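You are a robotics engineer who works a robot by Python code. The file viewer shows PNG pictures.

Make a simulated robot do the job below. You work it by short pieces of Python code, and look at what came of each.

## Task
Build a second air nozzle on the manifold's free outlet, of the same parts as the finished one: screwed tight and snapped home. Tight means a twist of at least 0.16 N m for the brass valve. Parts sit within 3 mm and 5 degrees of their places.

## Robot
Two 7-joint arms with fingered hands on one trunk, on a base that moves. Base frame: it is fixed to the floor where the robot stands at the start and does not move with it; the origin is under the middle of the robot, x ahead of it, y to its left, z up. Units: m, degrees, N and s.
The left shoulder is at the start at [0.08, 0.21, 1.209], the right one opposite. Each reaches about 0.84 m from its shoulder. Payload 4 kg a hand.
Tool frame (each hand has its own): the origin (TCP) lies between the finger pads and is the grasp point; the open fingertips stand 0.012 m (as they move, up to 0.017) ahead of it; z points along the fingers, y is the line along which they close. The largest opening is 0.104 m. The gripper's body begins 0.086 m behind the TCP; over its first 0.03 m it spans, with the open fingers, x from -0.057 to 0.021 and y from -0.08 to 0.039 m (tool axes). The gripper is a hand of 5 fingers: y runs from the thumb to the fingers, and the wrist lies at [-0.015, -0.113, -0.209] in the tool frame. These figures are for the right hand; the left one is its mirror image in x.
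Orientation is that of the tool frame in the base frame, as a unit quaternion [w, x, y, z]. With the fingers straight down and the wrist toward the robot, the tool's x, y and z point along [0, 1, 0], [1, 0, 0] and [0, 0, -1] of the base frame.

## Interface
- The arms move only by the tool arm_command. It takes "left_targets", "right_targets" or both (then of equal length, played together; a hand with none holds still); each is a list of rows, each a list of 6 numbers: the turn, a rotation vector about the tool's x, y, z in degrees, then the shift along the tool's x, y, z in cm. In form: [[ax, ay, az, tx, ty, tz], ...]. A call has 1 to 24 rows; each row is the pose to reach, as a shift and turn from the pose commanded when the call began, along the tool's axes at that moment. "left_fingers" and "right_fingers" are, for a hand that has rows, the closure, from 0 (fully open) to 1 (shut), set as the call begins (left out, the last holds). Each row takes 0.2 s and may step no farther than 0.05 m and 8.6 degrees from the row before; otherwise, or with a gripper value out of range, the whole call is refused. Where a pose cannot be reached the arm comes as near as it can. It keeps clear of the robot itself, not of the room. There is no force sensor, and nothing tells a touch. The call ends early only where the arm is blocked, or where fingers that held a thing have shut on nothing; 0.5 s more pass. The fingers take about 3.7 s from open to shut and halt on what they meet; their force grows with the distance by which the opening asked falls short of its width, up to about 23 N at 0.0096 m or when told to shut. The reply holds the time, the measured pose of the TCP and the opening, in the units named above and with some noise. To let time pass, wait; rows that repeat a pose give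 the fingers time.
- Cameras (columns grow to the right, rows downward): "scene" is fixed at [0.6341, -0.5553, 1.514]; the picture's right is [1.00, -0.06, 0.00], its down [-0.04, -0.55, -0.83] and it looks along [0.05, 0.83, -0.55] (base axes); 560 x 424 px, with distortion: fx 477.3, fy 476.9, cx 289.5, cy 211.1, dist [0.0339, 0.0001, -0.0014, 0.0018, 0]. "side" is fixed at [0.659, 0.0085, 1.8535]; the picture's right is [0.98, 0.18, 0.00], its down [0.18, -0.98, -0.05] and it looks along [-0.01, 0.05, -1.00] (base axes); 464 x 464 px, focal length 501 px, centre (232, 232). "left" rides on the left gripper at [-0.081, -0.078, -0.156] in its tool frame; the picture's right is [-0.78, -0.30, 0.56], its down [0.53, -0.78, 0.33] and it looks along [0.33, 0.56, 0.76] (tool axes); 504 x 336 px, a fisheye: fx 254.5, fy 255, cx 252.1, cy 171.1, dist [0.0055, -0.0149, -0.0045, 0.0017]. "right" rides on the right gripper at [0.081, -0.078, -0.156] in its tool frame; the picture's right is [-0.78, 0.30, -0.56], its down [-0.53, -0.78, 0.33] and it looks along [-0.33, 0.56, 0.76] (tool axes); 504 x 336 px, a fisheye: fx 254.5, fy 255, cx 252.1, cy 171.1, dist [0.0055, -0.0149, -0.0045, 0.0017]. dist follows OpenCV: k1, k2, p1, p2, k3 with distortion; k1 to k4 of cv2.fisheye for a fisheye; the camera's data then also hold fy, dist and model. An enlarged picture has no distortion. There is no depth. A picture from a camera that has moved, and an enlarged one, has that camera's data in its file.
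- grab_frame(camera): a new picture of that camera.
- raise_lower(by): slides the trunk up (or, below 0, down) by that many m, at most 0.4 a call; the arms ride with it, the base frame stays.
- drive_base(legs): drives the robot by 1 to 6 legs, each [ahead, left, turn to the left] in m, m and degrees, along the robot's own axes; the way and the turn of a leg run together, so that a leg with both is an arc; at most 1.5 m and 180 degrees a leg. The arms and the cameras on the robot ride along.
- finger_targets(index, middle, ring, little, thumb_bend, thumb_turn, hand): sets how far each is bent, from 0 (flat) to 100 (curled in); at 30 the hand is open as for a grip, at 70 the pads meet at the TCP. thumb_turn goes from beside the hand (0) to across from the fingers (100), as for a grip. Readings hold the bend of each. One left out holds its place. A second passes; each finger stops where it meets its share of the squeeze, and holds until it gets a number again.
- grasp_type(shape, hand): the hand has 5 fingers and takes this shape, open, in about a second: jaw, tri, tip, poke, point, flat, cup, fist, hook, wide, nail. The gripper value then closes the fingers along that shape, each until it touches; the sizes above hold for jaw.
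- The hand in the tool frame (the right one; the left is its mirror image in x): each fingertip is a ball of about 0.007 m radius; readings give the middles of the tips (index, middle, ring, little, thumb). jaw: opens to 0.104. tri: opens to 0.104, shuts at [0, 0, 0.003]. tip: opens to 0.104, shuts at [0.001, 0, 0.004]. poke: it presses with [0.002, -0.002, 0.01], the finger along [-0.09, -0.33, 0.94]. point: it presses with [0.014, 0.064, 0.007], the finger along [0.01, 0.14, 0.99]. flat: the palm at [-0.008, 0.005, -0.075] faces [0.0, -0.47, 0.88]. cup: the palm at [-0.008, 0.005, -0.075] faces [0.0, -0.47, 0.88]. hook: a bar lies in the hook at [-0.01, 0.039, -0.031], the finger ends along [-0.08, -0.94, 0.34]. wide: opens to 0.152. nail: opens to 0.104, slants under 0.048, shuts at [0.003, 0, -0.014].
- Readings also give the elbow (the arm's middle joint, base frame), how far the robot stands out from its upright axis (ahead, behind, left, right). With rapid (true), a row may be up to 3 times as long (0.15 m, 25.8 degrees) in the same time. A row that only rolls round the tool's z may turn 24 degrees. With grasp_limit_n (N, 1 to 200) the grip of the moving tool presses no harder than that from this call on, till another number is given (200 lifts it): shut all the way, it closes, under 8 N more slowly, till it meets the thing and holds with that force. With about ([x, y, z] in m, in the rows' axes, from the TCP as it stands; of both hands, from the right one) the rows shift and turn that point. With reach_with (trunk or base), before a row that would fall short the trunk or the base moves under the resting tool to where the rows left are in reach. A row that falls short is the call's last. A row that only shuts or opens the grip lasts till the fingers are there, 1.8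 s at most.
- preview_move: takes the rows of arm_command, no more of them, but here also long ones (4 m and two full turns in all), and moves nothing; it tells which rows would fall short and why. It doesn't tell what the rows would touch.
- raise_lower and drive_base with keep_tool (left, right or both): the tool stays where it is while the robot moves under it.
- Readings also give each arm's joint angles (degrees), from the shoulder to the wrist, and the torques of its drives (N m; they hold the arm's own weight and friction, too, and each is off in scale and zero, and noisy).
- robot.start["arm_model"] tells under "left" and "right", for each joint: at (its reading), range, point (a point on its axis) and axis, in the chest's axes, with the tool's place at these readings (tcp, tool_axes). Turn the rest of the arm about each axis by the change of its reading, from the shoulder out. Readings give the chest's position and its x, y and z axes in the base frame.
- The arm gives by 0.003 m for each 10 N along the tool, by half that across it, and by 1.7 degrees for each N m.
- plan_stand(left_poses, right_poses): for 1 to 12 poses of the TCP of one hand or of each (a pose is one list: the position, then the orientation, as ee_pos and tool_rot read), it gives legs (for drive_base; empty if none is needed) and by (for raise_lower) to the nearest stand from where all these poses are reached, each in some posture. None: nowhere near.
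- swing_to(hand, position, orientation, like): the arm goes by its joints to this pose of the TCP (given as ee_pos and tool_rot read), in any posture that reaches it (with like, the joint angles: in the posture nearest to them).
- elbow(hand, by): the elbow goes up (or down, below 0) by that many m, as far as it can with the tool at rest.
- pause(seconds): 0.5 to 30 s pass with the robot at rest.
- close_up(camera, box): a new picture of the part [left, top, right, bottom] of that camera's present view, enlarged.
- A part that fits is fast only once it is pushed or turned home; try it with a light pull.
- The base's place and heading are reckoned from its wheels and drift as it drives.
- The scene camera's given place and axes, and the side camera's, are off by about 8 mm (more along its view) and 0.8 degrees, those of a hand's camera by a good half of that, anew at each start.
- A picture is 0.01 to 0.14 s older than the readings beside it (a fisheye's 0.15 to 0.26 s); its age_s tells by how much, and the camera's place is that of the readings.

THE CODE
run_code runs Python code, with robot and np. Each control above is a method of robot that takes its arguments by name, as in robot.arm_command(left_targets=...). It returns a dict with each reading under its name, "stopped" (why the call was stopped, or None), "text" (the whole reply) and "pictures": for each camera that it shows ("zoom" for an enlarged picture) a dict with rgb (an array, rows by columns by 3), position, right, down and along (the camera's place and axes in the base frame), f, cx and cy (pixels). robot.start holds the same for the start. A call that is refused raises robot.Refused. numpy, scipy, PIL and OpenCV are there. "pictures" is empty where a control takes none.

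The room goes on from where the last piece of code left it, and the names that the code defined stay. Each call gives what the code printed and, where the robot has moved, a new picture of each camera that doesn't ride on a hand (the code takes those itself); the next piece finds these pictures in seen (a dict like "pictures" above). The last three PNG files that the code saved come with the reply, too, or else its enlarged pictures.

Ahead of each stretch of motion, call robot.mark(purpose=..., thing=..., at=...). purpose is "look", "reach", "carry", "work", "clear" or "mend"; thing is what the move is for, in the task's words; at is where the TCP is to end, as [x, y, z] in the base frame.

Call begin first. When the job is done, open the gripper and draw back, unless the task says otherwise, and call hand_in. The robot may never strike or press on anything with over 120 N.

Request:
begin()

```text
The code runs in /workdir/runs/start0.
t: 0.0
left_ee_pos: [0.5373, 0.2511, 1.2201]
left_tool_rot: [0.0, 0.707, 0.707, 0.001]
left_opening: 0.1037
left_shape: jaw
left_bend: [30.0, 30.0, 30.0, 30.0, 30.0, 97.0]
left_fingertips: [[-0.0062, 0.0574, 0.0031], [0.0107, 0.0596, 0.0043], [0.0279, 0.06, 0.0009], [0.0436, 0.0567, -0.0188], [-0.0007, -0.0593, 0.0014]]
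left_joint angles: [38.3, 89.5, -36.6, 86.5, 56.9, -112.6, 27.4]
left_joint torques: [0.06, 15.28, 2.67, 0.12, -0.25, 0.83, 0.2]
left_elbow: [0.3085, 0.406, 1.1874]
right_ee_pos: [0.5539, -0.207, 1.1914]
right_tool_rot: [-0.001, 0.707, 0.707, -0.001]
right_opening: 0.104
right_shape: jaw
right_bend: [30.0, 30.0, 30.0, 30.0, 30.0, 97.0]
right_fingertips: [[0.0055, 0.0576, 0.0025], [-0.0109, 0.0597, 0.004], [-0.0279, 0.0587, -0.0008], [-0.0427, 0.0575, -0.018], [0.0002, -0.0589, 0.0012]]
right_joint angles: [-23.9, 82.7, 34.0, 87.4, -42.2, -115.6, -30.0]
right_joint torques: [-0.32, 13.32, -2.6, 0.52, 0.46, 0.81, 0.03]
right_elbow: [0.349, -0.0809, 1.156]
trunk travel left (down, up): [-0.584, 0.256]
robot x, y, heading: [0.0001, -0.0005, -0.1]
stands out: [0.63, 0.27, 0.482, 0.294]
chest position: [0.0039, 0.0011, 1.2098]
chest axes: [[1.0, 0.0, -0.0031], [0.0, 1.0, -0.0008], [0.0031, 0.0008, 1.0]]
at 0 s; pictures: scene, side
```

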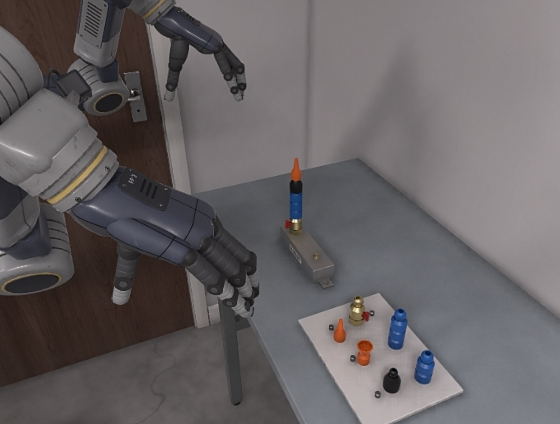

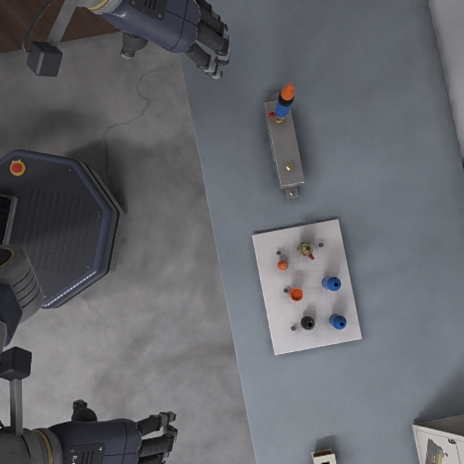

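```python
from PIL import Image
import json
print(robot.start.keys())
for k,v in robot.start['pictures'].items():
    print(k,{a:b for a,b in v.items() if a!='rgb'})
print(robot.start['arm_model'])
Z={}
def zoom(cam,box,name):
    r=robot.close_up(camera=cam,box=box)
    p=r['pictures']['zoom']
    Z[name]=p
    Image.fromarray(p['rgb']).save(name+'.png')
    print(name,p['rgb'].shape,{a:b for a,b in p.items() if a!='rgb'})
    return p
zoom('scene',[240,145,370,295],'sc_man')
zoom('scene',[310,280,450,410],'sc_tray')
zoom('side',[255,225,365,345],'si_tray')
```

```text
dict_keys(['stopped', 'text', 't', 'left_ee_pos', 'left_tool_rot', 'left_opening', 'left_shape', 'left_bend', 'left_fingertips', 'left_joint angles', 'left_joint torques', 'left_elbow', 'right_ee_pos', 'right_tool_rot', 'right_opening', 'right_shape', 'right_bend', 'right_fingertips', 'right_joint angles', 'right_joint torques', 'right_elbow', 'trunk travel left (down, up)', 'robot x, y, heading', 'stands out', 'chest position', 'chest axes', 'pictures', 'arm_model'])
scene {'position': array([ 0.6341, -0.5553,  1.514 ]), 'right': array([ 0.998 , -0.0635,  0.    ]), 'down': array([-0.0351, -0.5526, -0.8327]), 'along': array([ 0.0529,  0.831 , -0.5537]), 'f': 477.3, 'cx': 289.5, 'cy': 211.1, 'fy': 476.9, 'dist': array([ 0.0339,  0.0001, -0.0014,  0.0018,  0.    ]), 'model': 'radial', 'age_s': 0.057}
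right {'position': array([ 0.4779, -0.126 ,  1.3477]), 'right': array([ 0.2966, -0.7761,  0.5565]), 'down': array([-0.7765, -0.5352, -0.3326]), 'along': array([ 0.5561, -0.3334, -0.7614]), 'f': 254.5, 'cx': 252.1, 'cy': 171.1, 'fy': 255.0, 'dist': array([ 0.0055, -0.0149, -0.0045,  0.0017]), 'model': 'fisheye', 'age_s': 0.214}
left {'position': array([0.4601, 0.17  , 1.3744]), 'right': array([-0.2968, -0.7766, -0.5558]), 'down': array([-0.7766,  0.535 , -0.3328]), 'along': array([ 0.5557,  0.3329, -0.7618]), 'f': 254.5, 'cx': 252.1, 'cy': 171.1, 'fy': 255.0, 'dist': array([ 0.0055, -0.0149, -0.0045,  0.0017]), 'model': 'fisheye', 'age_s': 0.216}
side {'position': array([0.659 , 0.0085, 1.8535]), 'right': array([0.9844, 0.1757, 0.    ]), 'down': array([ 0.1755, -0.983 , -0.0538]), 'along': array([-0.0095,  0.053 , -0.9986]), 'f': 501.4, 'cx': 232.0, 'cy': 232.0, 'age_s': 0.052}
{'left': {'at': [38.28, 89.54, -36.57, 86.53, 56.86, -112.56, 27.42], 'range': [[-107.0, 107.0], [-66.0, 124.0], [-147.0, 147.0], [2.0, 147.0], [-164.0, 164.0], [-115.0, 115.0], [-172.0, 172.0]], 'point': [[0.076, 0.209, 0.0705], [0.0762, 0.209, 0.0005], [0.1469, 0.2648, 0.0001], [0.3043, 0.4042, -0.0171], [0.3292, 0.3504, 0.061], [0.4146, 0.2635, 0.2246], [0.4571, 0.2635, 0.169]], 'axis': [[-0.0031, -0.0008, 1.0], [0.6195, -0.785, 0.0013], [-0.785, -0.6195, 0.005], [0.4957, -0.6329, -0.5948], [-0.4186, 0.426, -0.8021], [-0.3663, -0.8873, -0.2801], [-0.6069, -0.0004, 0.7948]], 'slides': [False, False, False, False, False, False, False], 'tcp': [0.5294, 0.2486, 0.0161], 'tool_axes': [[0.0004, 1.0, 0.0008], [1.0, -0.0004, 0.0064], [0.0064, 0.0008, -1.0]]}, 'right': {'at': [-23.9, 82.75, 34.01, 87.42, -42.23, -115.56, -29.95], 'range': [[-107.0, 107.0], [-66.0, 124.0], [-147.0, 147.0], [2.0, 147.0], [-164.0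, 164.0], [-115.0, 115.0], [-172.0, 172.0]], 'point': [[0.076, -0.211, 0.0702], [0.0762, -0.211, 0.0002], [0.1579, -0.1748, -0.0109], [0.342, -0.0809, -0.0532], [0.3588, -0.1327, 0.0284], [0.4322, -0.2247, 0.195], [0.4747, -0.2247, 0.1393]], 'axis': [[0.0031, 0.0008, -1.0], [0.4052, -0.9142, 0.0006], [0.9073, 0.402, -0.1231], [0.273, -0.786, -0.5546], [0.3603, -0.451, 0.8166], [-0.3973, -0.8662, -0.3031], [0.606, 0.0004, -0.7955]], 'slides': [False, False, False, False, False, False, False], 'tcp': [0.5468, -0.2096, -0.0137], 'tool_axes': [[0.0002, 1.0, 0.0006], [1.0, -0.0002, 0.0053], [0.0053, 0.0006, -1.0]]}}
sc_man (420, 560, 3) {'position': array([ 0.6341, -0.5553,  1.514 ]), 'right': array([ 0.998 , -0.0635,  0.    ]), 'down': array([-0.0351, -0.5526, -0.8327]), 'along': array([ 0.0529,  0.831 , -0.5537]), 'f': 1336.0, 'cx': 236.7, 'cy': 184.8, 'age_s': 0.057}
sc_tray (420, 560, 3) {'position': array([ 0.6341, -0.5553,  1.514 ]), 'right': array([ 0.998 , -0.0635,  0.    ]), 'down': array([-0.0351, -0.5526, -0.8327]), 'along': array([ 0.0529,  0.831 , -0.5537]), 'f': 1547.6, 'cx': -11.7, 'cy': -222.9, 'age_s': 0.057}
si_tray (464, 464, 3) {'position': array([0.659 , 0.0085, 1.8535]), 'right': array([0.9844, 0.1757, 0.    ]), 'down': array([ 0.1755, -0.983 , -0.0538]), 'along': array([-0.0095,  0.053 , -0.9986]), 'f': 1938.7, 'cx': -69.6, 'cy': 27.1, 'age_s': 0.052}
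at 0 s; pictures: sc_man.png, sc_tray.png, si_tray.png
```

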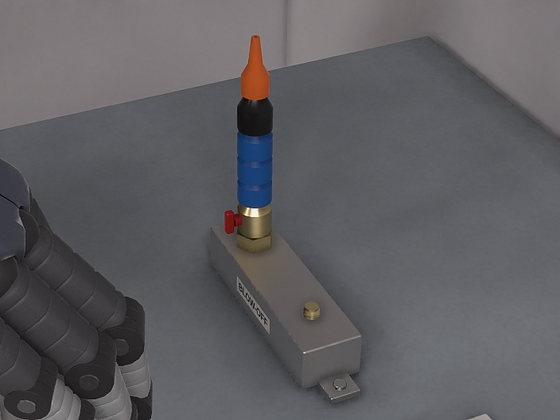

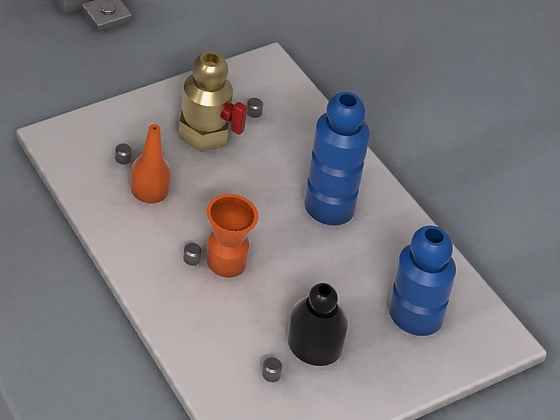

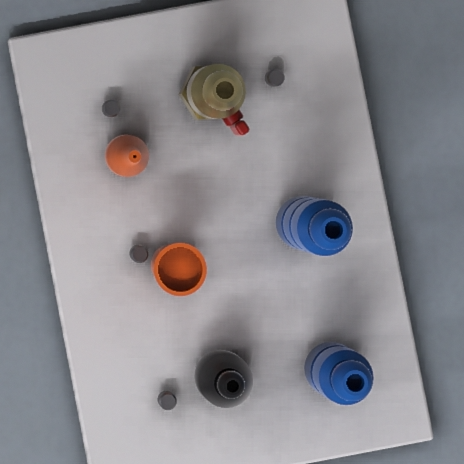

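```python
zoom('scene',[260,150,340,245],'sc_fin')
zoom('scene',[280,225,350,295],'sc_out')
zoom('side',[240,75,340,205],'si_man')
```

```text
sc_fin (420, 560, 3) {'position': array([ 0.6341, -0.5553,  1.514 ]), 'right': array([ 0.998 , -0.0635,  0.    ]), 'down': array([-0.0351, -0.5526, -0.8327]), 'along': array([ 0.0529,  0.831 , -0.5537]), 'f': 2110.8, 'cx': 233.6, 'cy': 270.0, 'age_s': 0.057}
sc_out (420, 560, 3) {'position': array([ 0.6341, -0.5553,  1.514 ]), 'right': array([ 0.998 , -0.0635,  0.    ]), 'down': array([-0.0351, -0.5526, -0.8327]), 'along': array([ 0.0529,  0.831 , -0.5537]), 'f': 2859.7, 'cx': 127.4, 'cy': -83.2, 'age_s': 0.057}
si_man (464, 464, 3) {'position': array([0.659 , 0.0085, 1.8535]), 'right': array([0.9844, 0.1757, 0.    ]), 'down': array([ 0.1755, -0.983 , -0.0538]), 'along': array([-0.0095,  0.053 , -0.9986]), 'f': 1789.6, 'cx': 25.0, 'cy': 560.4, 'age_s': 0.052}
at 0 s; pictures: sc_fin.png, sc_out.png, si_man.png
```

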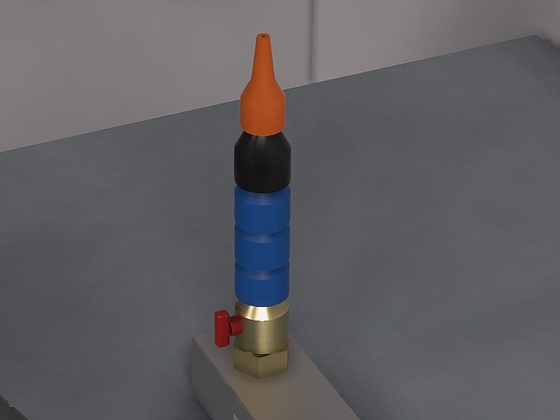

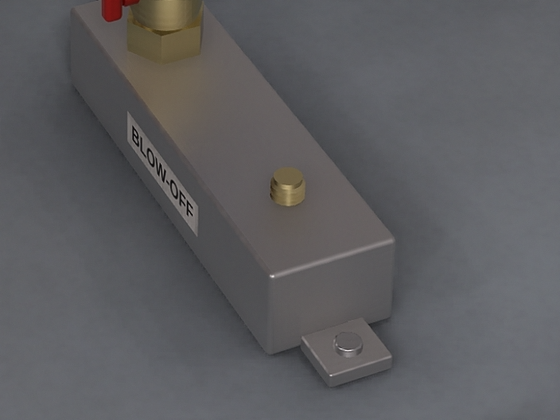

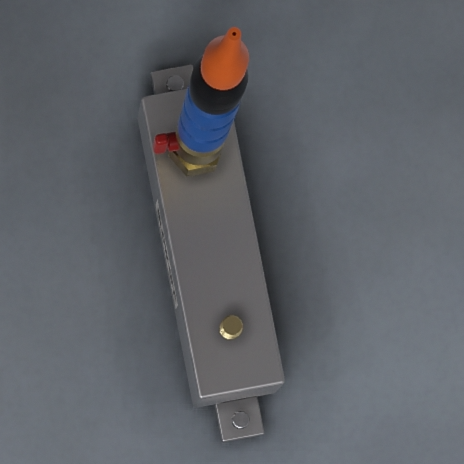

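```python
zoom('side',[300,380,464,464],'si_other')
for c in ['left','right']:
    r=robot.grab_frame(camera=c)
    p=r['pictures'][c]; Z[c+'0']=p
    Image.fromarray(p['rgb']).resize((1008,672),Image.LANCZOS).save(c+'0.png')
```

```text
si_other (464, 464, 3) {'position': array([0.659 , 0.0085, 1.8535]), 'right': array([0.9844, 0.1757, 0.    ]), 'down': array([ 0.1755, -0.983 , -0.0538]), 'along': array([-0.0095,  0.053 , -0.9986]), 'f': 1418.6, 'cx': -192.4, 'cy': -192.4, 'age_s': 0.052}
at 0 s; pictures: si_other.png, left0.png, right0.png
```

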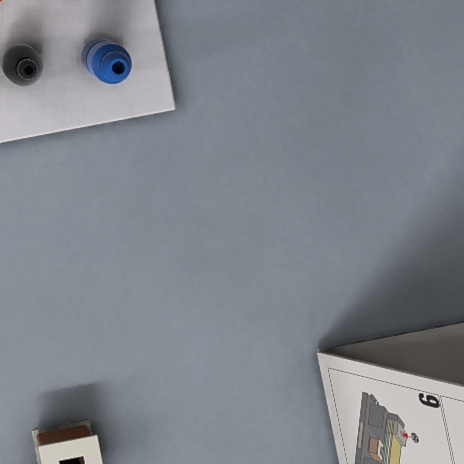

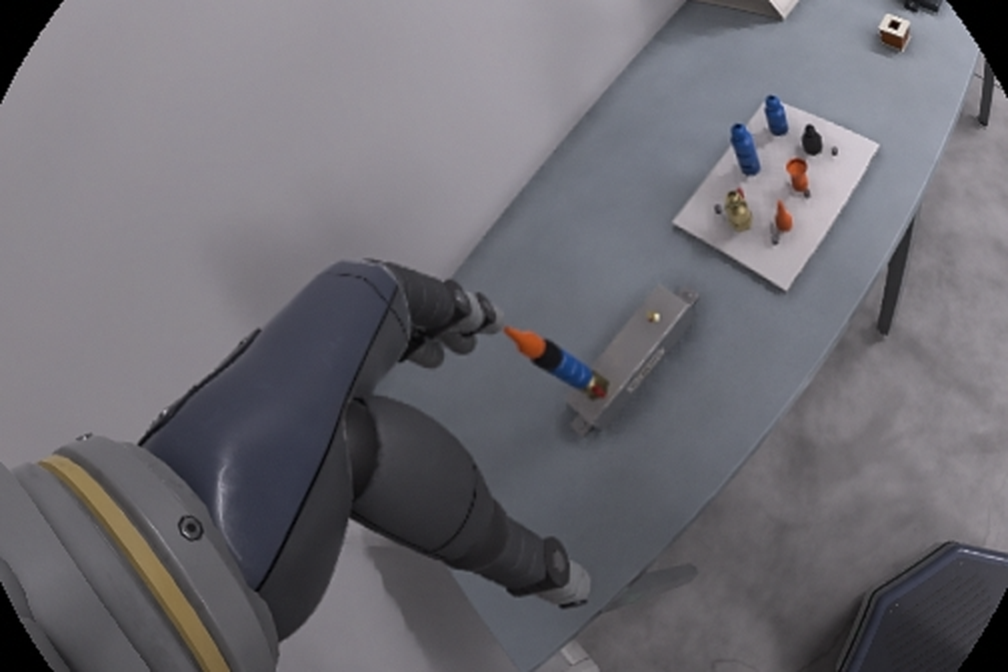

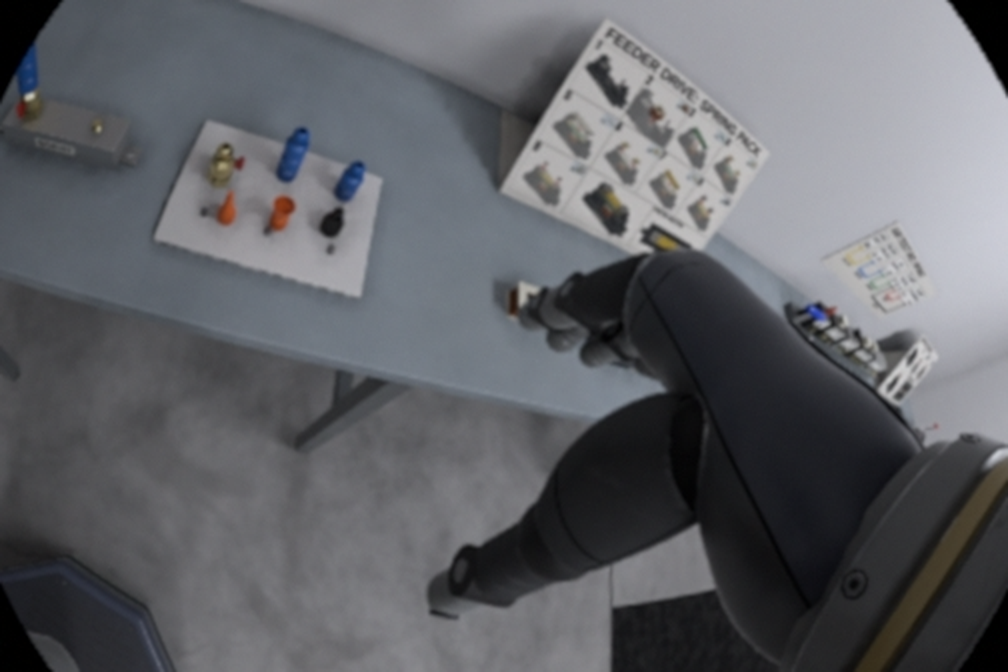

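```python
zoom('left',[325,35,445,150],'l_tray')
zoom('left',[240,130,360,225],'l_man')
zoom('right',[70,50,200,155],'r_tray')
```

```text
l_tray (504, 504, 3) {'position': array([0.4601, 0.17  , 1.3744]), 'right': array([-0.2968, -0.7766, -0.5558]), 'down': array([-0.7766,  0.535 , -0.3328]), 'along': array([ 0.5557,  0.3329, -0.7618]), 'f': 620.4, 'cx': -183.4, 'cy': 520.3, 'age_s': 0.216}
l_man (504, 504, 3) {'position': array([0.4601, 0.17  , 1.3744]), 'right': array([-0.2968, -0.7766, -0.5558]), 'down': array([-0.7766,  0.535 , -0.3328]), 'along': array([ 0.5557,  0.3329, -0.7618]), 'f': 993.6, 'cx': 48.0, 'cy': 224.1, 'age_s': 0.216}
r_tray (504, 504, 3) {'position': array([ 0.4779, -0.126 ,  1.3477]), 'right': array([ 0.2966, -0.7761,  0.5565]), 'down': array([-0.7765, -0.5352, -0.3326]), 'along': array([ 0.5561, -0.3334, -0.7614]), 'f': 657.0, 'cx': 640.3, 'cy': 485.3, 'age_s': 0.214}
at 0 s; pictures: l_tray.png, l_man.png, r_tray.png
```

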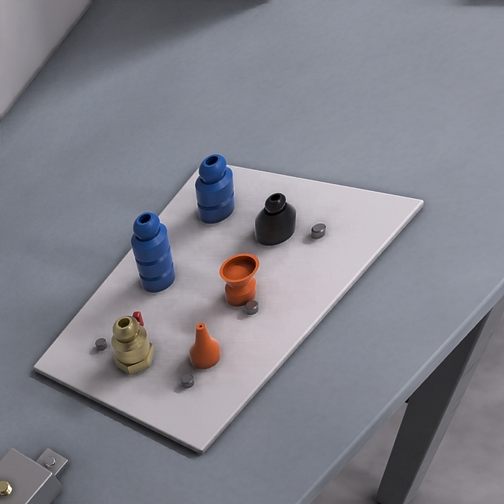

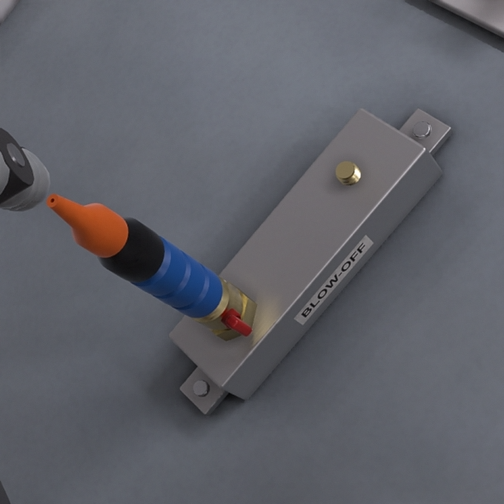

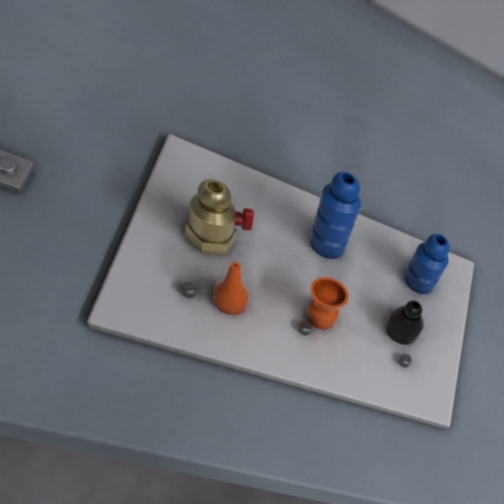

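```python
zoom('right',[0,10,90,100],'r_man')
zoom('scene',[290,280,475,424],'sc_tray2')
zoom('side',[240,205,380,365],'si_tray2')
```

```text
r_man (504, 504, 3) {'position': array([ 0.4779, -0.126 ,  1.3477]), 'right': array([ 0.2966, -0.7761,  0.5565]), 'down': array([-0.7765, -0.5352, -0.3326]), 'along': array([ 0.5561, -0.3334, -0.7614]), 'f': 278.5, 'cx': 597.2, 'cy': 597.2, 'age_s': 0.214}
sc_tray2 (420, 560, 3) {'position': array([ 0.6341, -0.5553,  1.514 ]), 'right': array([ 0.998 , -0.0635,  0.    ]), 'down': array([-0.0351, -0.5526, -0.8327]), 'along': array([ 0.0529,  0.831 , -0.5537]), 'f': 1397.9, 'cx': 9.8, 'cy': -201.1, 'age_s': 0.057}
si_tray2 (464, 464, 3) {'position': array([0.659 , 0.0085, 1.8535]), 'right': array([0.9844, 0.1757, 0.    ]), 'down': array([ 0.1755, -0.983 , -0.0538]), 'along': array([-0.0095,  0.053 , -0.9986]), 'f': 1454.0, 'cx': 5.8, 'cy': 78.3, 'age_s': 0.052}
at 0 s; pictures: r_man.png, sc_tray2.png, si_tray2.png
```

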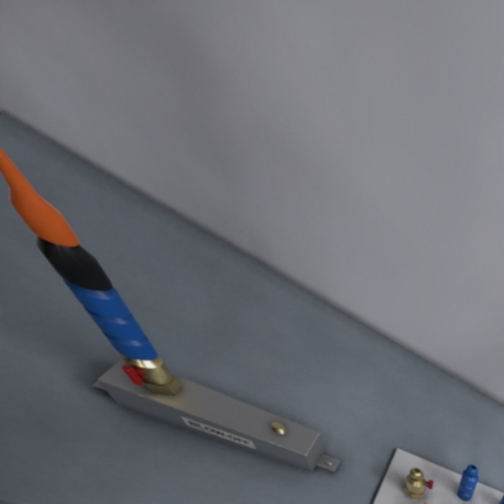

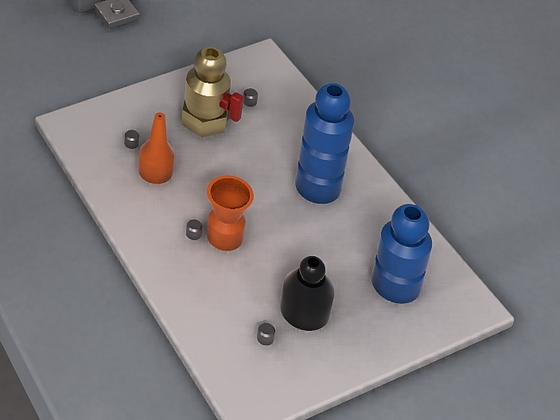

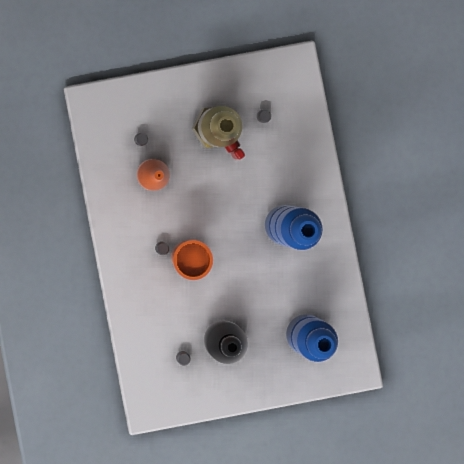

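```python
import cv2
from scipy.spatial.transform import Rotation as Rot
from scipy.optimize import least_squares
np.set_printoptions(precision=4,suppress=True,linewidth=160)
def Rc(p):
    M=np.array([p['right'],p['down'],p['along']]).T
    u,s,vt=np.linalg.svd(M); return u@vt
def nrm(p,uv): return np.array([(uv[0]-p['cx'])/p['f'],(uv[1]-p['cy'])/p['f'],1.0])
def ray(p,uv):
    d=Rc(p)@nrm(p,uv); return np.array(p['position']),d/np.linalg.norm(d)
def tri(rays):
    A=np.zeros((3,3));b=np.zeros(3)
    for o,d in rays:
        M=np.eye(3)-np.outer(d,d);A+=M;b+=M@o
    x=np.linalg.solve(A,b)
    return x,[round(float(np.linalg.norm(np.cross(x-o,d)))*1000,1) for o,d in rays]
obs={
'valve_top':{'sc_tray':(211,59),'si_tray':(225,90),'l_tray':(125,323),'r_tray':(214,188)},
'blue3_top':{'sc_tray':(347.5,101),'si_tray':(333.5,230),'l_tray':(145,219),'r_tray':(348,179)},
'blue2_top':{'sc_tray':(434.5,236),'si_tray':(355,383),'l_tray':(211,160),'r_tray':(441,240)},
'black_top':{'sc_tray':(324,290),'si_tray':(232.5,386),'l_tray':(275,198),'r_tray':(415,306)},
'tip_top':{'sc_tray':(154,128),'si_tray':(134.5,156.5),'l_tray':(201,326),'r_tray':(235.5,265)},
'flare_top':{'sc_tray':(232.5,213),'si_tray':(180,269),'l_tray':(239,268),'r_tray':(329,293)},
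'peg1':{'sc_tray':(255,103),'si_tray':(275.5,77),'l_tray':(100,343)},
'peg2':{'sc_tray':(123,149),'si_tray':(111,108),'l_tray':(187,380),'r_tray':(187,288)},
'peg3':{'sc_tray':(192,249),'si_tray':(139,254),'l_tray':(251,306),'r_tray':(305,327)},
'peg4':{'sc_tray':(272,365),'si_tray':(167,401),'l_tray':(318.5,229),'r_tray':(405.5,359)},
'out_top':{'sc_out':(288,178),'si_man':(232,326),'l_man':(346,172),'r_man':(277,426)},
'fin_top':{'sc_fin':(263,36),'si_man':(234,33),'l_man':(51.5,201)},
'bolt':{'sc_out':(348,341),'si_man':(241,419.5),'l_man':(422,129),'r_tray':(6,163)},
'trayNW':{'sc_tray':(17,130),'si_tray':(9,41),'l_tray':(203,451),'r_tray':(88,323)},
'trayNE':{'sc_tray':(277,42),'si_tray2':(314,41),'l_tray':(33,370),'r_tray':(169,134)},
'traySE':{'sc_tray':(546,353),'si_tray':(433,439),'r_tray':(475,262)},
'traySW':{'si_tray2':(130,434),'l_tray':(424,200),'r_tray':(450,425)},
}
P={}
for k,o in obs.items():
    x,e=tri([ray(Z[n],uv) for n,uv in o.items()]);P[k]=x
    print(k,x,e)
```

```text
valve_top [0.7944 0.0571 0.9116] [2.9, 4.0, 7.5, 3.6]
blue3_top [ 0.8533 -0.0003  0.9333] [3.0, 3.7, 8.1, 4.5]
blue2_top [ 0.8805 -0.0711  0.9121] [3.0, 3.6, 7.8, 4.4]
black_top [ 0.8254 -0.0843  0.8927] [3.3, 4.2, 7.3, 3.4]
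tip_top [0.758  0.0181 0.9018] [2.3, 4.3, 6.9, 3.9]
flare_top [ 0.7908 -0.0326  0.8904] [3.1, 4.3, 7.1, 3.2]
peg1 [0.826  0.0707 0.8596] [4.7, 4.2, 5.7]
peg2 [0.7461 0.0408 0.8621] [2.5, 4.6, 6.5, 3.2]
peg3 [ 0.773  -0.0298  0.8607] [3.0, 4.6, 6.7, 2.9]
peg4 [ 0.7998 -0.1006  0.86  ] [3.0, 4.4, 7.1, 3.4]
out_top [0.7361 0.2073 0.8939] [2.4, 3.6, 7.4, 4.1]
fin_top [0.7001 0.3011 1.0662] [4.5, 2.5, 5.2]
bolt [0.7532 0.1632 0.8585] [1.9, 3.3, 7.3, 4.7]
trayNW [0.6888 0.0658 0.8552] [2.3, 4.6, 6.5, 3.2]
trayNE [0.8526 0.1279 0.8537] [3.3, 4.0, 9.4, 5.2]
traySE [ 0.9367 -0.0996  0.8617] [0.8, 0.4, 0.7]
traySW [ 0.7764 -0.1608  0.8457] [2.5, 5.2, 5.4]
at 0 s; pictures: none, as the robot has not moved
```

```python
CAM={k:dict(v) for k,v in robot.start['pictures'].items()}
def proj_full(p,X):
    Xc=(np.atleast_2d(X)-p['position'])@Rc(p)
    K=np.array([[p['f'],0,p['cx']],[0,p.get('fy',p['f']),p['cy']],[0,0,1]])
    if p.get('model')=='fisheye':
        uv,_=cv2.fisheye.projectPoints(Xc.reshape(-1,1,3),np.zeros(3),np.zeros(3),K,np.array(p['dist']))
    else:
        uv,_=cv2.projectPoints(Xc.reshape(-1,1,3),np.zeros(3),np.zeros(3),K,np.array(p.get('dist',np.zeros(5))))
    return uv.reshape(-1,2)
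def zq(cam,box,name):
    r=robot.close_up(camera=cam,box=[float(b) for b in box])
    p=r['pictures']['zoom']; p['cam']=cam
    Z[name]=p
    return p,r
def zat(cam,X,name,half=None,pc=None):
    pc=pc or CAM[cam]
    u,v=proj_full(pc,X)[0]
    H,W=pc['rgb'].shape[:2]
    h=half or {'scene':35,'side':38,'left':42,'right':42}[cam]
    u=np.clip(u,h,W-h);v=np.clip(v,h,H-h)
    return zq(cam,[round(u-h),round(v-h),round(u+h),round(v+h)],name)
def sheet(names,fn,cols=2,s=1.5):
    ims=[cv2.resize(Z[n]['rgb'] if isinstance(n,str) else n,None,fx=s,fy=s,interpolation=cv2.INTER_CUBIC) for n in names]
    h=max(i.shape[0] for i in ims);w=max(i.shape[1] for i in ims)
    rows=(len(ims)+cols-1)//cols
    S=np.zeros((rows*h,cols*w,3),np.uint8)
    for k,i in enumerate(ims):
        S[(k//cols)*h:(k//cols)*h+i.shape[0],(k%cols)*w:(k%cols)*w+i.shape[1]]=i
    Image.fromarray(S).save(fn)
p,r=zat('scene',P['valve_top']-[0,0,0.028],'sv',24)
print(r['text']); print(r.keys())
zat('scene',P['blue3_top']-[0,0,0.04],'sb',26)
zat('scene',P['black_top']-[0,0,0.02],'sk',24)
zat('scene',P['tip_top']-[0,0,0.025],'st',24)
sheet(['sv','sb','sk','st'],'a.png',2,1.25)
zat('scene',P['out_top'],'so',16)
zq('scene',[150,30,260,110],'slh')
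zq('side',[100,0,240,90],'ilh')
zq('scene',[95,220,275,330],'srh')
sheet(['so','slh','ilh','srh'],'b.png',2,1.25)
```

```text
8.76 times; it has an f, cx and cy of its own
dict_keys(['stopped', 'text', '8.76 times; it has an f, cx and cy of its own', 'pictures'])
at 0 s; pictures: a.png, b.png
```

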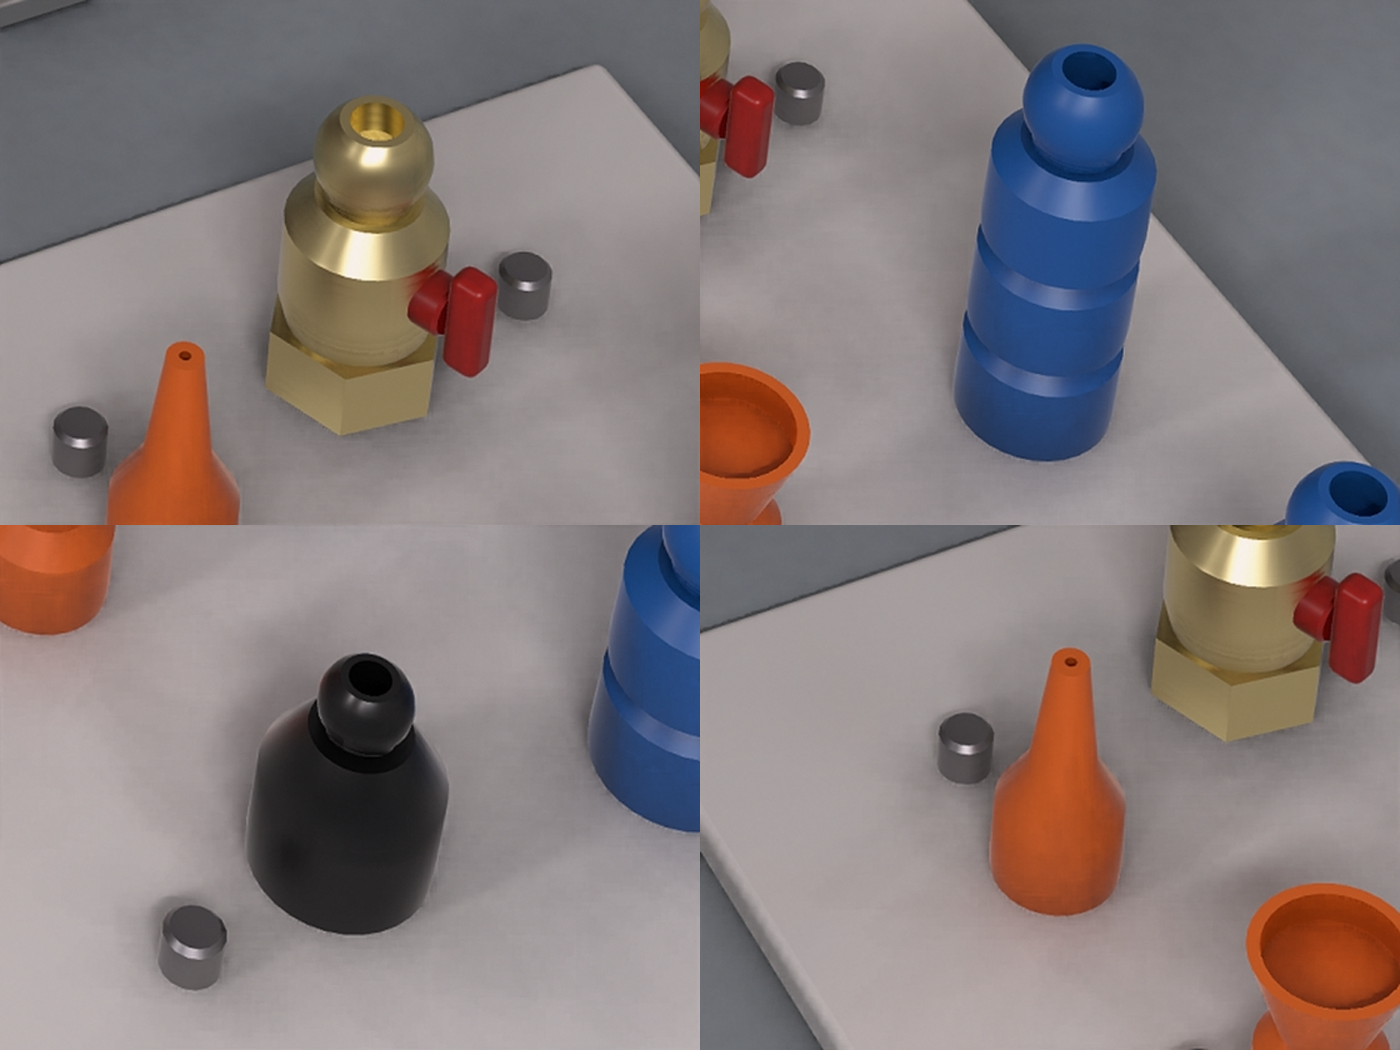

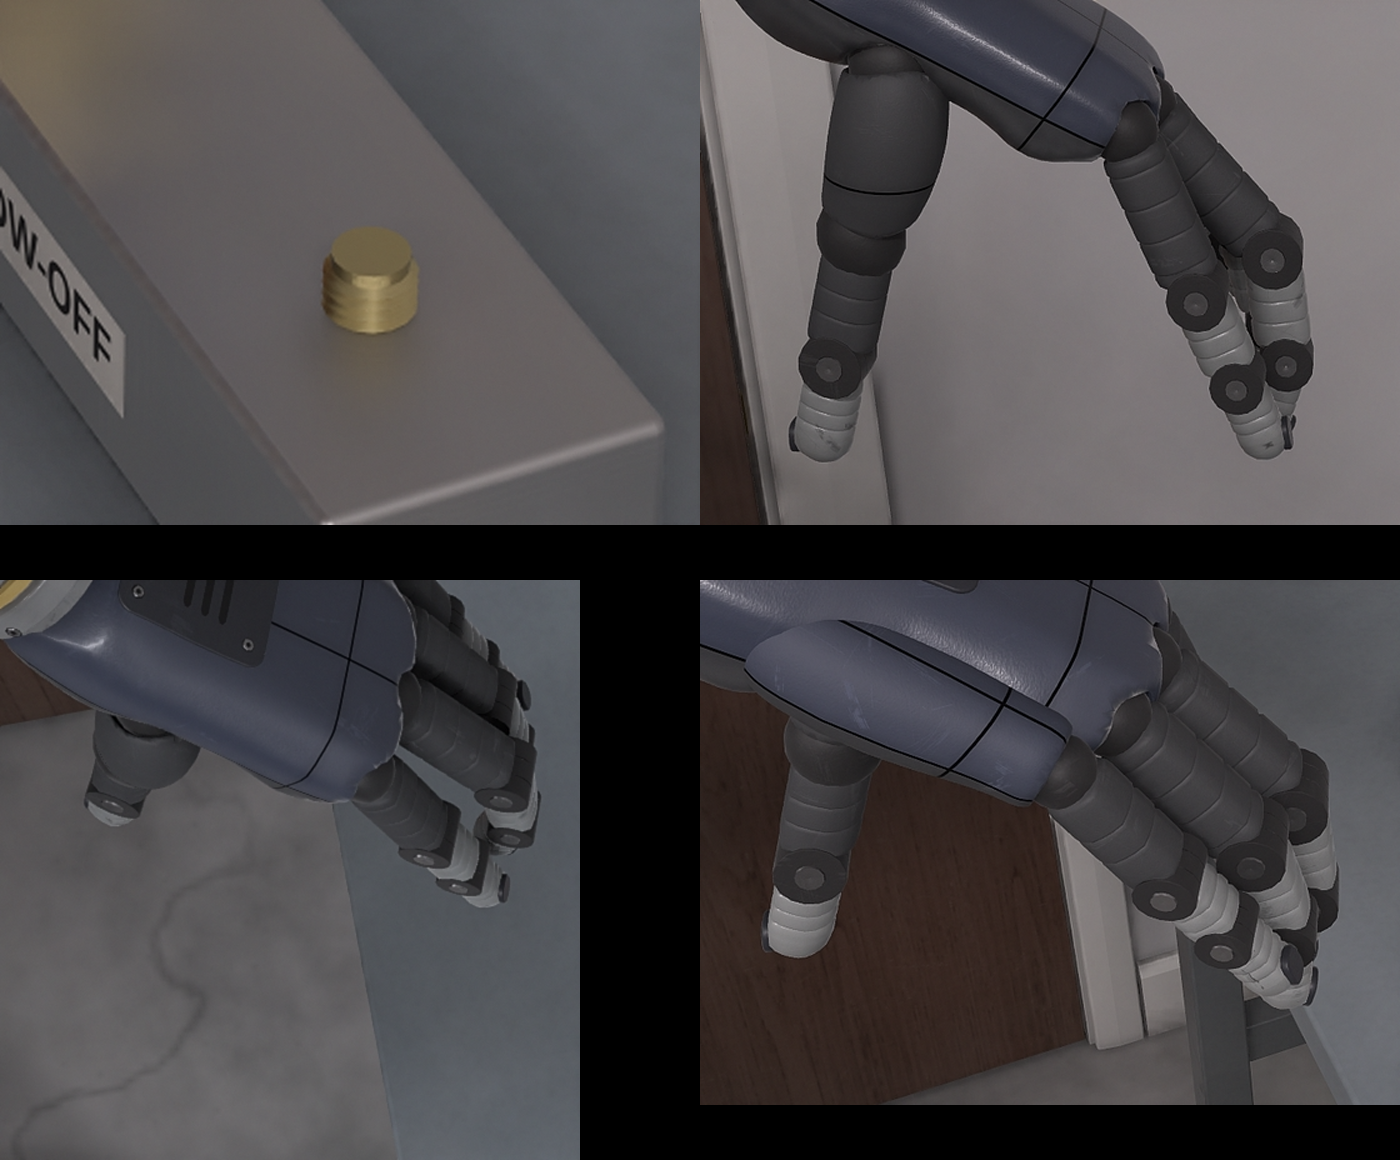

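```python
AM=robot.start['arm_model']
def rot(ax,deg):
    ax=np.asarray(ax,float); return Rot.from_rotvec(ax/np.linalg.norm(ax)*np.radians(deg)).as_matrix()
def rodr(a,t):
    K=np.array([[0,-a[2],a[1]],[a[2],0,-a[0]],[-a[1],a[0],0]])
    return np.eye(3)+np.sin(t)*K+(1-np.cos(t))*K@K
for h in AM:
    AM[h]['ax']=np.array(AM[h]['axis']);AM[h]['ax']/=np.linalg.norm(AM[h]['ax'],axis=1)[:,None];AM[h]['pt']=np.array(AM[h]['point'])
def fk(h,q):
    m=AM[h];R=np.eye(3);t=np.zeros(3);pts=[];axs=[]
    for i in range(7):
        a=m['ax'][i];p=m['pt'][i]
        pts.append(R@p+t);axs.append(R@a)
        Ri=rodr(a,np.radians(q[i]-m['at'][i]))
        t=R@(p-Ri@p)+t;R=R@Ri
    return R@np.array(m['tcp'])+t,R@np.array(m['tool_axes']).T,np.array(pts),np.array(axs)
R0=np.array([[0,1,0],[1,0,0],[0,0,-1.]]).T
def Ry(psi): return rot([0,0,1],psi)@R0
def ik(h,p,R,q0,margin=4,it=60):
    q=np.array(q0,float);rg=np.array(AM[h]['range']);lo=rg[:,0]+margin;hi=rg[:,1]-margin; lo[3]=15
    for k in range(it):
        t,Rq,pts,axs=fk(h,q)
        e=np.r_[p-t,0.3*Rot.from_matrix(R@Rq.T).as_rotvec()]
        if np.linalg.norm(e)<2e-4: return q,True
        J=np.vstack([np.cross(axs,t-pts).T,0.3*axs.T])
        free=np.ones(7,bool)
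        for _ in range(3):
            Jf=J*free
            dq=np.degrees(Jf.T@np.linalg.solve(Jf@Jf.T+1e-4*np.eye(6),e))
            bad=((q<=lo)&(dq<0))|((q>=hi)&(dq>0))
            if not (bad&free).any():break
            free&=~bad
        dq*=min(1,15/np.abs(dq).max())
        q=np.clip(q+dq,lo,hi)
    return q,False
def yawrange(h,X,stand,verbose=False):
    bx,by,hd,zc=stand;Rb=rot([0,0,1],hd)
    p=Rb.T@(np.array(X)-[bx,by,zc])
    az=np.degrees(np.arctan2(p[1]-(0.21 if h=='left' else -0.21),p[0]-0.08))
    az=round(az/10)*10
    q0,ok=ik(h,p,Ry(az),AM[h]['at'],it=200)
    if not ok:return None
    out=[]
    for s in(-1,1):
        q=q0;a=az
        while abs(a-az)<200:
            q2,ok=ik(h,p,Ry(a+s*10),q)
            if not ok or np.abs(q2-q).max()>45:break
            q=q2;a+=s*10
            if verbose:print(a+hd,q.round(0))
        out.append(a+hd)
    return out
O=np.array([0.736,0.207,0.915])
for stand in [(0,0,0,1.21),(0.1,0,0,1.3),(0.2,0,0,1.21),(0.2,0,0,1.35),(0.2,0,0,1.45),(0.2,0.1,20,1.35),(0.25,0.1,20,1.4),(0.25,-0.1,20,1.4),(0.3,-0.05,20,1.45)]:
    print(stand,[(h,yawrange(h,O,stand),yawrange(h,O+[0,0,0.15],stand),yawrange(h,[0.825,-0.084,0.87],stand)) for h in('left','right')])
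r=robot.grab_frame(camera='left');print(r['text'],r['pictures']['left']['position'])
r=robot.preview_move(left_targets=[[0,0,0,0,0,1]]);print(r)
```

```text
(0, 0, 0, 1.21) [('left', [-30, 50], [-30, 50], None), ('right', None, None, None)]
(0.1, 0, 0, 1.3) [('left', [-70, 90], [-90, 100], None), ('right', None, [20, 40], None)]
(0.2, 0, 0, 1.21) [('left', [-170, 140], [-140, 130], [-80, 40]), ('right', [-30, 100], [-30, 100], [-80, 90])]
(0.2, 0, 0, 1.35) [('left', [-120, 140], [-170, 140], [-40, 0]), ('right', [0, 70], [-30, 100], [-50, 60])]
(0.2, 0, 0, 1.45) [('left', [-90, 100], [-140, 150], None), ('right', None, [-20, 80], [-10, 20])]
(0.2, 0.1, 20, 1.35) [('left', [-80, 70], [-100, 90], None), ('right', [-90, 140], [-120, 180], [-110, 90])]
(0.25, 0.1, 20, 1.4) [('left', [-100, 80], [-130, 120], None), ('right', [-90, 160], [-140, 220], [-120, 100])]
(0.25, -0.1, 20, 1.4) [('left', [-80, 110], [-110, 140], None), ('right', [0, 90], [-30, 120], [-70, 110])]
(0.3, -0.05, 20, 1.45) [('left', [-90, 120], [-170, 180], None), ('right', [-20, 110], [-50, 150], [-90, 120])]
taken [0.4601 0.17   1.3744]
{'stopped': None, 'text': 'every row is in reach\nleft fingertips at the last pose, as now bent (base frame): [[0.594, 0.244, 1.209], [0.595, 0.261, 1.208], [0.596, 0.278, 1.212], [0.593, 0.293, 1.231], [0.477, 0.25, 1.209]]', 'every row is in reach': '', 'left fingertips at the last pose, as now bent (base frame)': [[0.594, 0.244, 1.209], [0.595, 0.261, 1.208], [0.596, 0.278, 1.212], [0.593, 0.293, 1.231], [0.477, 0.25, 1.209]], 'pictures': {}}
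at 0 s; pictures: scene, side
```

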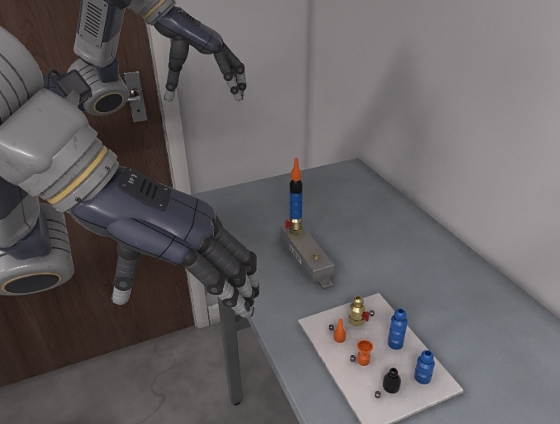

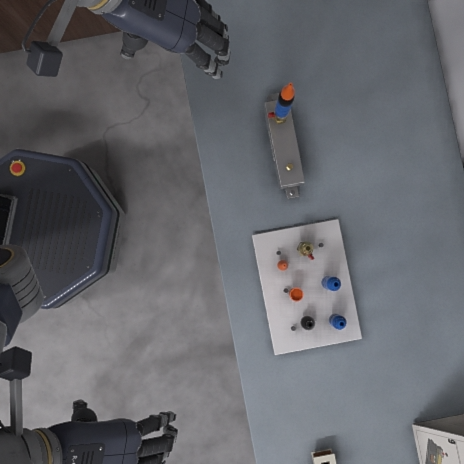

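```python
def q2R(q): return Rot.from_quat([q[1],q[2],q[3],q[0]]).as_matrix()
def R2q(R):
    x=Rot.from_matrix(R).as_quat();return [float(x[3]),float(x[0]),float(x[1]),float(x[2])]
S0=robot.start
def tipsW(r,h): return np.array(r[h+'_ee_pos'])+np.array(r[h+'_fingertips'])@q2R(r[h+'_tool_rot']).T
def projz(p,X):
    Xc=(np.atleast_2d(X)-p['position'])@Rc(p)
    return Xc[:,:2]/Xc[:,2:]*p['f']+[p['cx'],p['cy']]
ims=[]
for h in('left','right'):
    T=tipsW(S0,h)
    for i,n in((4,'th'),(0,'ix')):
        p,_=zat(h,T[i],h+'_'+n,35)
        im=p['rgb'].copy();uv=projz(p,T[i])[0];print(h,n,uv,p['f'])
        cv2.drawMarker(im,tuple(int(round(a)) for a in uv),(0,255,0),cv2.MARKER_CROSS,15,1);ims.append(im)
sheet(ims,'a.png',2,1)
```

```text
left th [240.3949 225.5758] 1357.9
left ix [252.9157 255.5806] 1793.9
right th [263.937  226.4126] 1348.5
right ix [251.6498 254.1928] 1797.2
at 0 s; pictures: a.png
```

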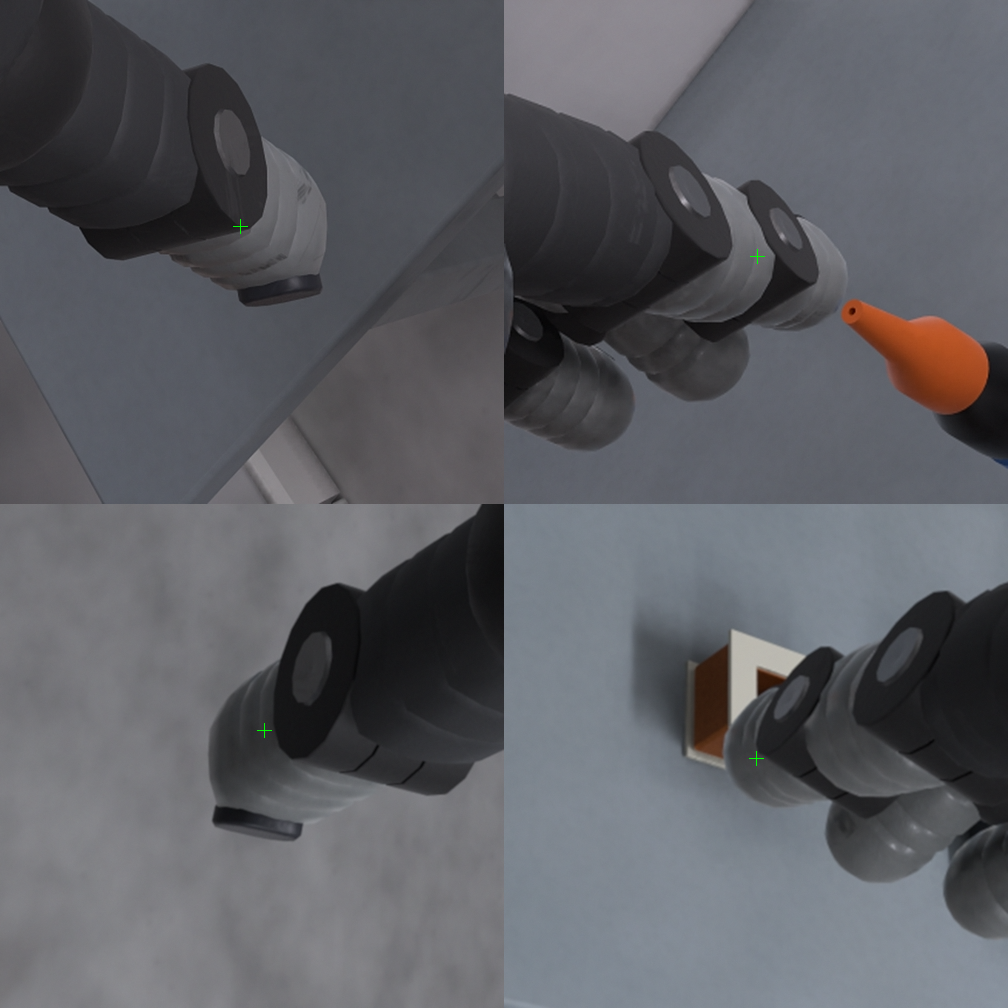

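```python
for n in Z:
    if 'cam' not in Z[n]:
        Z[n]['cam']={'sc':'scene','si':'side','l_':'left','r_':'right','le':'left','ri':'right'}[n[:2]]
TL=tipsW(S0,'left');TR=tipsW(S0,'right')
known=[('slh',(99.2,346.4),TL[4]),('slh',(449.6,348),TL[0]),('ilh',(88,178),TL[4]),('ilh',(388,246),TL[0]),('srh',(80.8,276),TR[4]),
('left_th',(261,222),TL[4]),('left_ix',(289,272),TL[0]),('right_th',(275,252),TR[4]),('right_ix',(276,244),TR[0])]
cams=['scene','side','left','right']
CORR={c:np.zeros(6) for c in cams}
def pose(p,corr=None):
    c=(corr or CORR)[p['cam']];R=Rc(p)
    return np.array(p['position'])+R@c[:3],R@Rot.from_rotvec(c[3:]).as_matrix()
def res_pt(p,uv,X,corr):
    o,R=pose(p,corr);Xc=R.T@(X-o);n=nrm(p,uv);n/=np.linalg.norm(n)
    return np.cross(Xc,n)
keys=list(obs)
def unpack(x): return {c:x[6*i:6*i+6] for i,c in enumerate(cams)},{k:x[24+3*i:27+3*i] for i,k in enumerate(keys)}
def F(x):
    corr,Q=unpack(x);r=[]
    for c in cams:
        s=1 if c in('scene','side') else 0.55
        r+=list(corr[c]/(s*np.array([.005,.005,.008,.009,.009,.009])))
    for k in keys:
        for n,uv in obs[k].items(): r+=list(res_pt(Z[n],uv,Q[k],corr)/(0.001 if k.startswith('tray') or n=='r_man' else 0.0004))
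    for n,uv,X in known: r+=list(res_pt(Z[n],uv,X,corr)/0.0012)
    for g,s in((['peg1','peg2','peg3','peg4'],.0002),(['trayNW','trayNE','traySE','traySW'],.0003)):
        z=np.array([Q[k][2] for k in g]);r+=list((z-z.mean())/s)
    return np.array(r)
x0=np.r_[np.zeros(24),np.concatenate([P[k] for k in keys])]
s=least_squares(F,x0,x_scale=0.001,loss='soft_l1')
CORR,P=unpack(s.x)
cov=np.linalg.inv(s.jac.T@s.jac);sd=np.sqrt(np.diag(cov))
for c in cams:print(c,CORR[c][:3]*1000,np.degrees(CORR[c][3:]))
for i,k in enumerate(keys):print(k,P[k],(sd[24+3*i:27+3*i]*1000).round(1),[round(np.linalg.norm(res_pt(Z[n],uv,P[k],CORR))*1000,1) for n,uv in obs[k].items()])
print([round(np.linalg.norm(res_pt(Z[n],uv,X,CORR))*1000,1) for n,uv,X in known])
```

```text
scene [-0.2257  0.9209  6.2931] [-0.0596 -0.1482  0.1288]
side [-1.388  -4.3693  3.9923] [ 0.0793 -0.0489  0.1741]
left [-3.5221 -0.9151 -5.433 ] [ 0.2931 -0.1693 -0.0691]
right [-1.6027  0.0771  5.0188] [ 0.0174 -0.3502 -0.4357]
valve_top [0.792  0.0581 0.9128] [1.7 1.1 2.2] [np.float64(0.3), np.float64(0.4), np.float64(0.5), np.float64(0.4)]
blue3_top [0.8501 0.0009 0.9353] [1.9 1.1 2.2] [np.float64(0.0), np.float64(0.2), np.float64(0.2), np.float64(0.2)]
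blue2_top [ 0.8766 -0.0693  0.9149] [2.2 1.2 2.4] [np.float64(0.3), np.float64(0.4), np.float64(0.3), np.float64(0.1)]
black_top [ 0.822  -0.0826  0.8958] [2.  1.2 2.4] [np.float64(0.2), np.float64(0.1), np.float64(0.0), np.float64(0.3)]
tip_top [0.7557 0.0191 0.9035] [1.6 1.1 2.2] [np.float64(0.3), np.float64(0.1), np.float64(0.1), np.float64(0.4)]
flare_top [ 0.788  -0.0313  0.8929] [1.8 1.1 2.3] [np.float64(0.4), np.float64(0.0), np.float64(0.1), np.float64(0.3)]
peg1 [0.8238 0.0716 0.8636] [1.9 1.2 2.5] [np.float64(0.0), np.float64(0.2), np.float64(0.2)]
peg2 [0.7439 0.0418 0.8636] [1.6 1.1 2.5] [np.float64(0.1), np.float64(0.3), np.float64(0.3), np.float64(0.4)]
peg3 [ 0.7702 -0.0285  0.8635] [1.8 1.2 2.5] [np.float64(0.2), np.float64(0.2), np.float64(0.6), np.float64(0.6)]
peg4 [ 0.7965 -0.0989  0.8636] [2.  1.2 2.5] [np.float64(0.1), np.float64(0.2), np.float64(0.1), np.float64(0.2)]
out_top [0.7347 0.2088 0.8928] [1.5 1.3 2.4] [np.float64(0.1), np.float64(0.1), np.float64(0.2), np.float64(0.1)]
fin_top [0.6996 0.3028 1.067 ] [1.1 1.3 1.5] [np.float64(0.0), np.float64(0.1), np.float64(0.1)]
bolt [0.7514 0.1645 0.8583] [1.7 1.3 2.6] [np.float64(0.5), np.float64(0.4), np.float64(0.2), np.float64(0.6)]
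trayNW [0.687  0.0667 0.8561] [1.5 1.2 2.6] [np.float64(0.2), np.float64(0.3), np.float64(0.3), np.float64(0.1)]
trayNE [0.8496 0.1284 0.856 ] [2.1 1.5 2.7] [np.float64(0.3), np.float64(0.4), np.float64(1.8), np.float64(0.2)]
traySE [ 0.9338 -0.0956  0.8561] [2.7 1.5 2.7] [np.float64(0.5), np.float64(0.3), np.float64(1.0)]
traySW [ 0.7711 -0.1561  0.8561] [2.1 1.6 2.7] [np.float64(0.7), np.float64(0.3), np.float64(1.0)]
[np.float64(0.2), np.float64(0.4), np.float64(1.3), np.float64(1.6), np.float64(1.0), np.float64(0.9), np.float64(0.3), np.float64(0.4), np.float64(1.1)]
at 0 s; pictures: none, as the robot has not moved
```

```python
def pj(p,X,corr=None):
    o,R=pose(p,corr);Xc=(np.atleast_2d(X)-o)@R
    return Xc[:,:2]/Xc[:,2:]*p['f']+[p['cx'],p['cy']]
def rect(p,base,h0,h1,w=0.03,ppm=8,grid=True):
    o,R=pose(p);d=np.array(base)-o;d[2]=0;d/=np.linalg.norm(d);e=np.array([d[1],-d[0],0])
    us=np.arange(-w*1000,w*1000,1/ppm)/1000;hs=np.arange(h1*1000,h0*1000,-1/ppm)/1000
    U,H=np.meshgrid(us,hs);X=np.array(base)+U.reshape(-1,1)*e+H.reshape(-1,1)*[0,0,1]
    uv=pj(p,X).reshape(*U.shape,2).astype(np.float32)
    im=cv2.remap(p['rgb'],uv[...,0],uv[...,1],cv2.INTER_CUBIC)
    if grid:
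        for mm in range(int(np.ceil(h0*200))*5,int(h1*1000),5):
            y=int(round((h1*1000-mm)*ppm));cv2.line(im,(0,y),(12,y),(0,255,0),1);cv2.line(im,(int(w*1000*ppm)-3,y),(int(w*1000*ppm)+3,y),(0,255,0),1)
            if mm%10==0:cv2.putText(im,str(mm),(14,y+4),0,0.4,(0,255,0),1)
    print('elev',np.degrees(np.arctan2(o[2]-base[2]-(h0+h1)/2,np.linalg.norm((np.array(base)-o)[:2]))))
    return im
ZT=0.8561
B={k:np.r_[P[k+'_top'][:2],ZT] for k in('valve','blue3','black','tip')}
sheet([rect(Z[n],B[k],-0.02,0.09,0.025) for n,k in(('sv','valve'),('sb','blue3'),('sk','black'),('st','tip'))],'a.png',4,1)
Bf=np.r_[P['fin_top'][:2],0.883]
zat('scene',Bf+[0,0,0.09],'sf',44)
sheet([rect(Z['sf'],Bf,-0.02,0.19,0.03,5),rect(Z['so'],np.r_[P['out_top'][:2],0.883],-0.02,0.03,0.02,16)],'b.png',2,1)
```

```text
elev 44.535576535682154
elev 46.248570175821555
elev 50.81913236568737
elev 46.725329914913296
elev 32.33209300253506
elev 39.06422533843653
at 0 s; pictures: a.png, b.png
```

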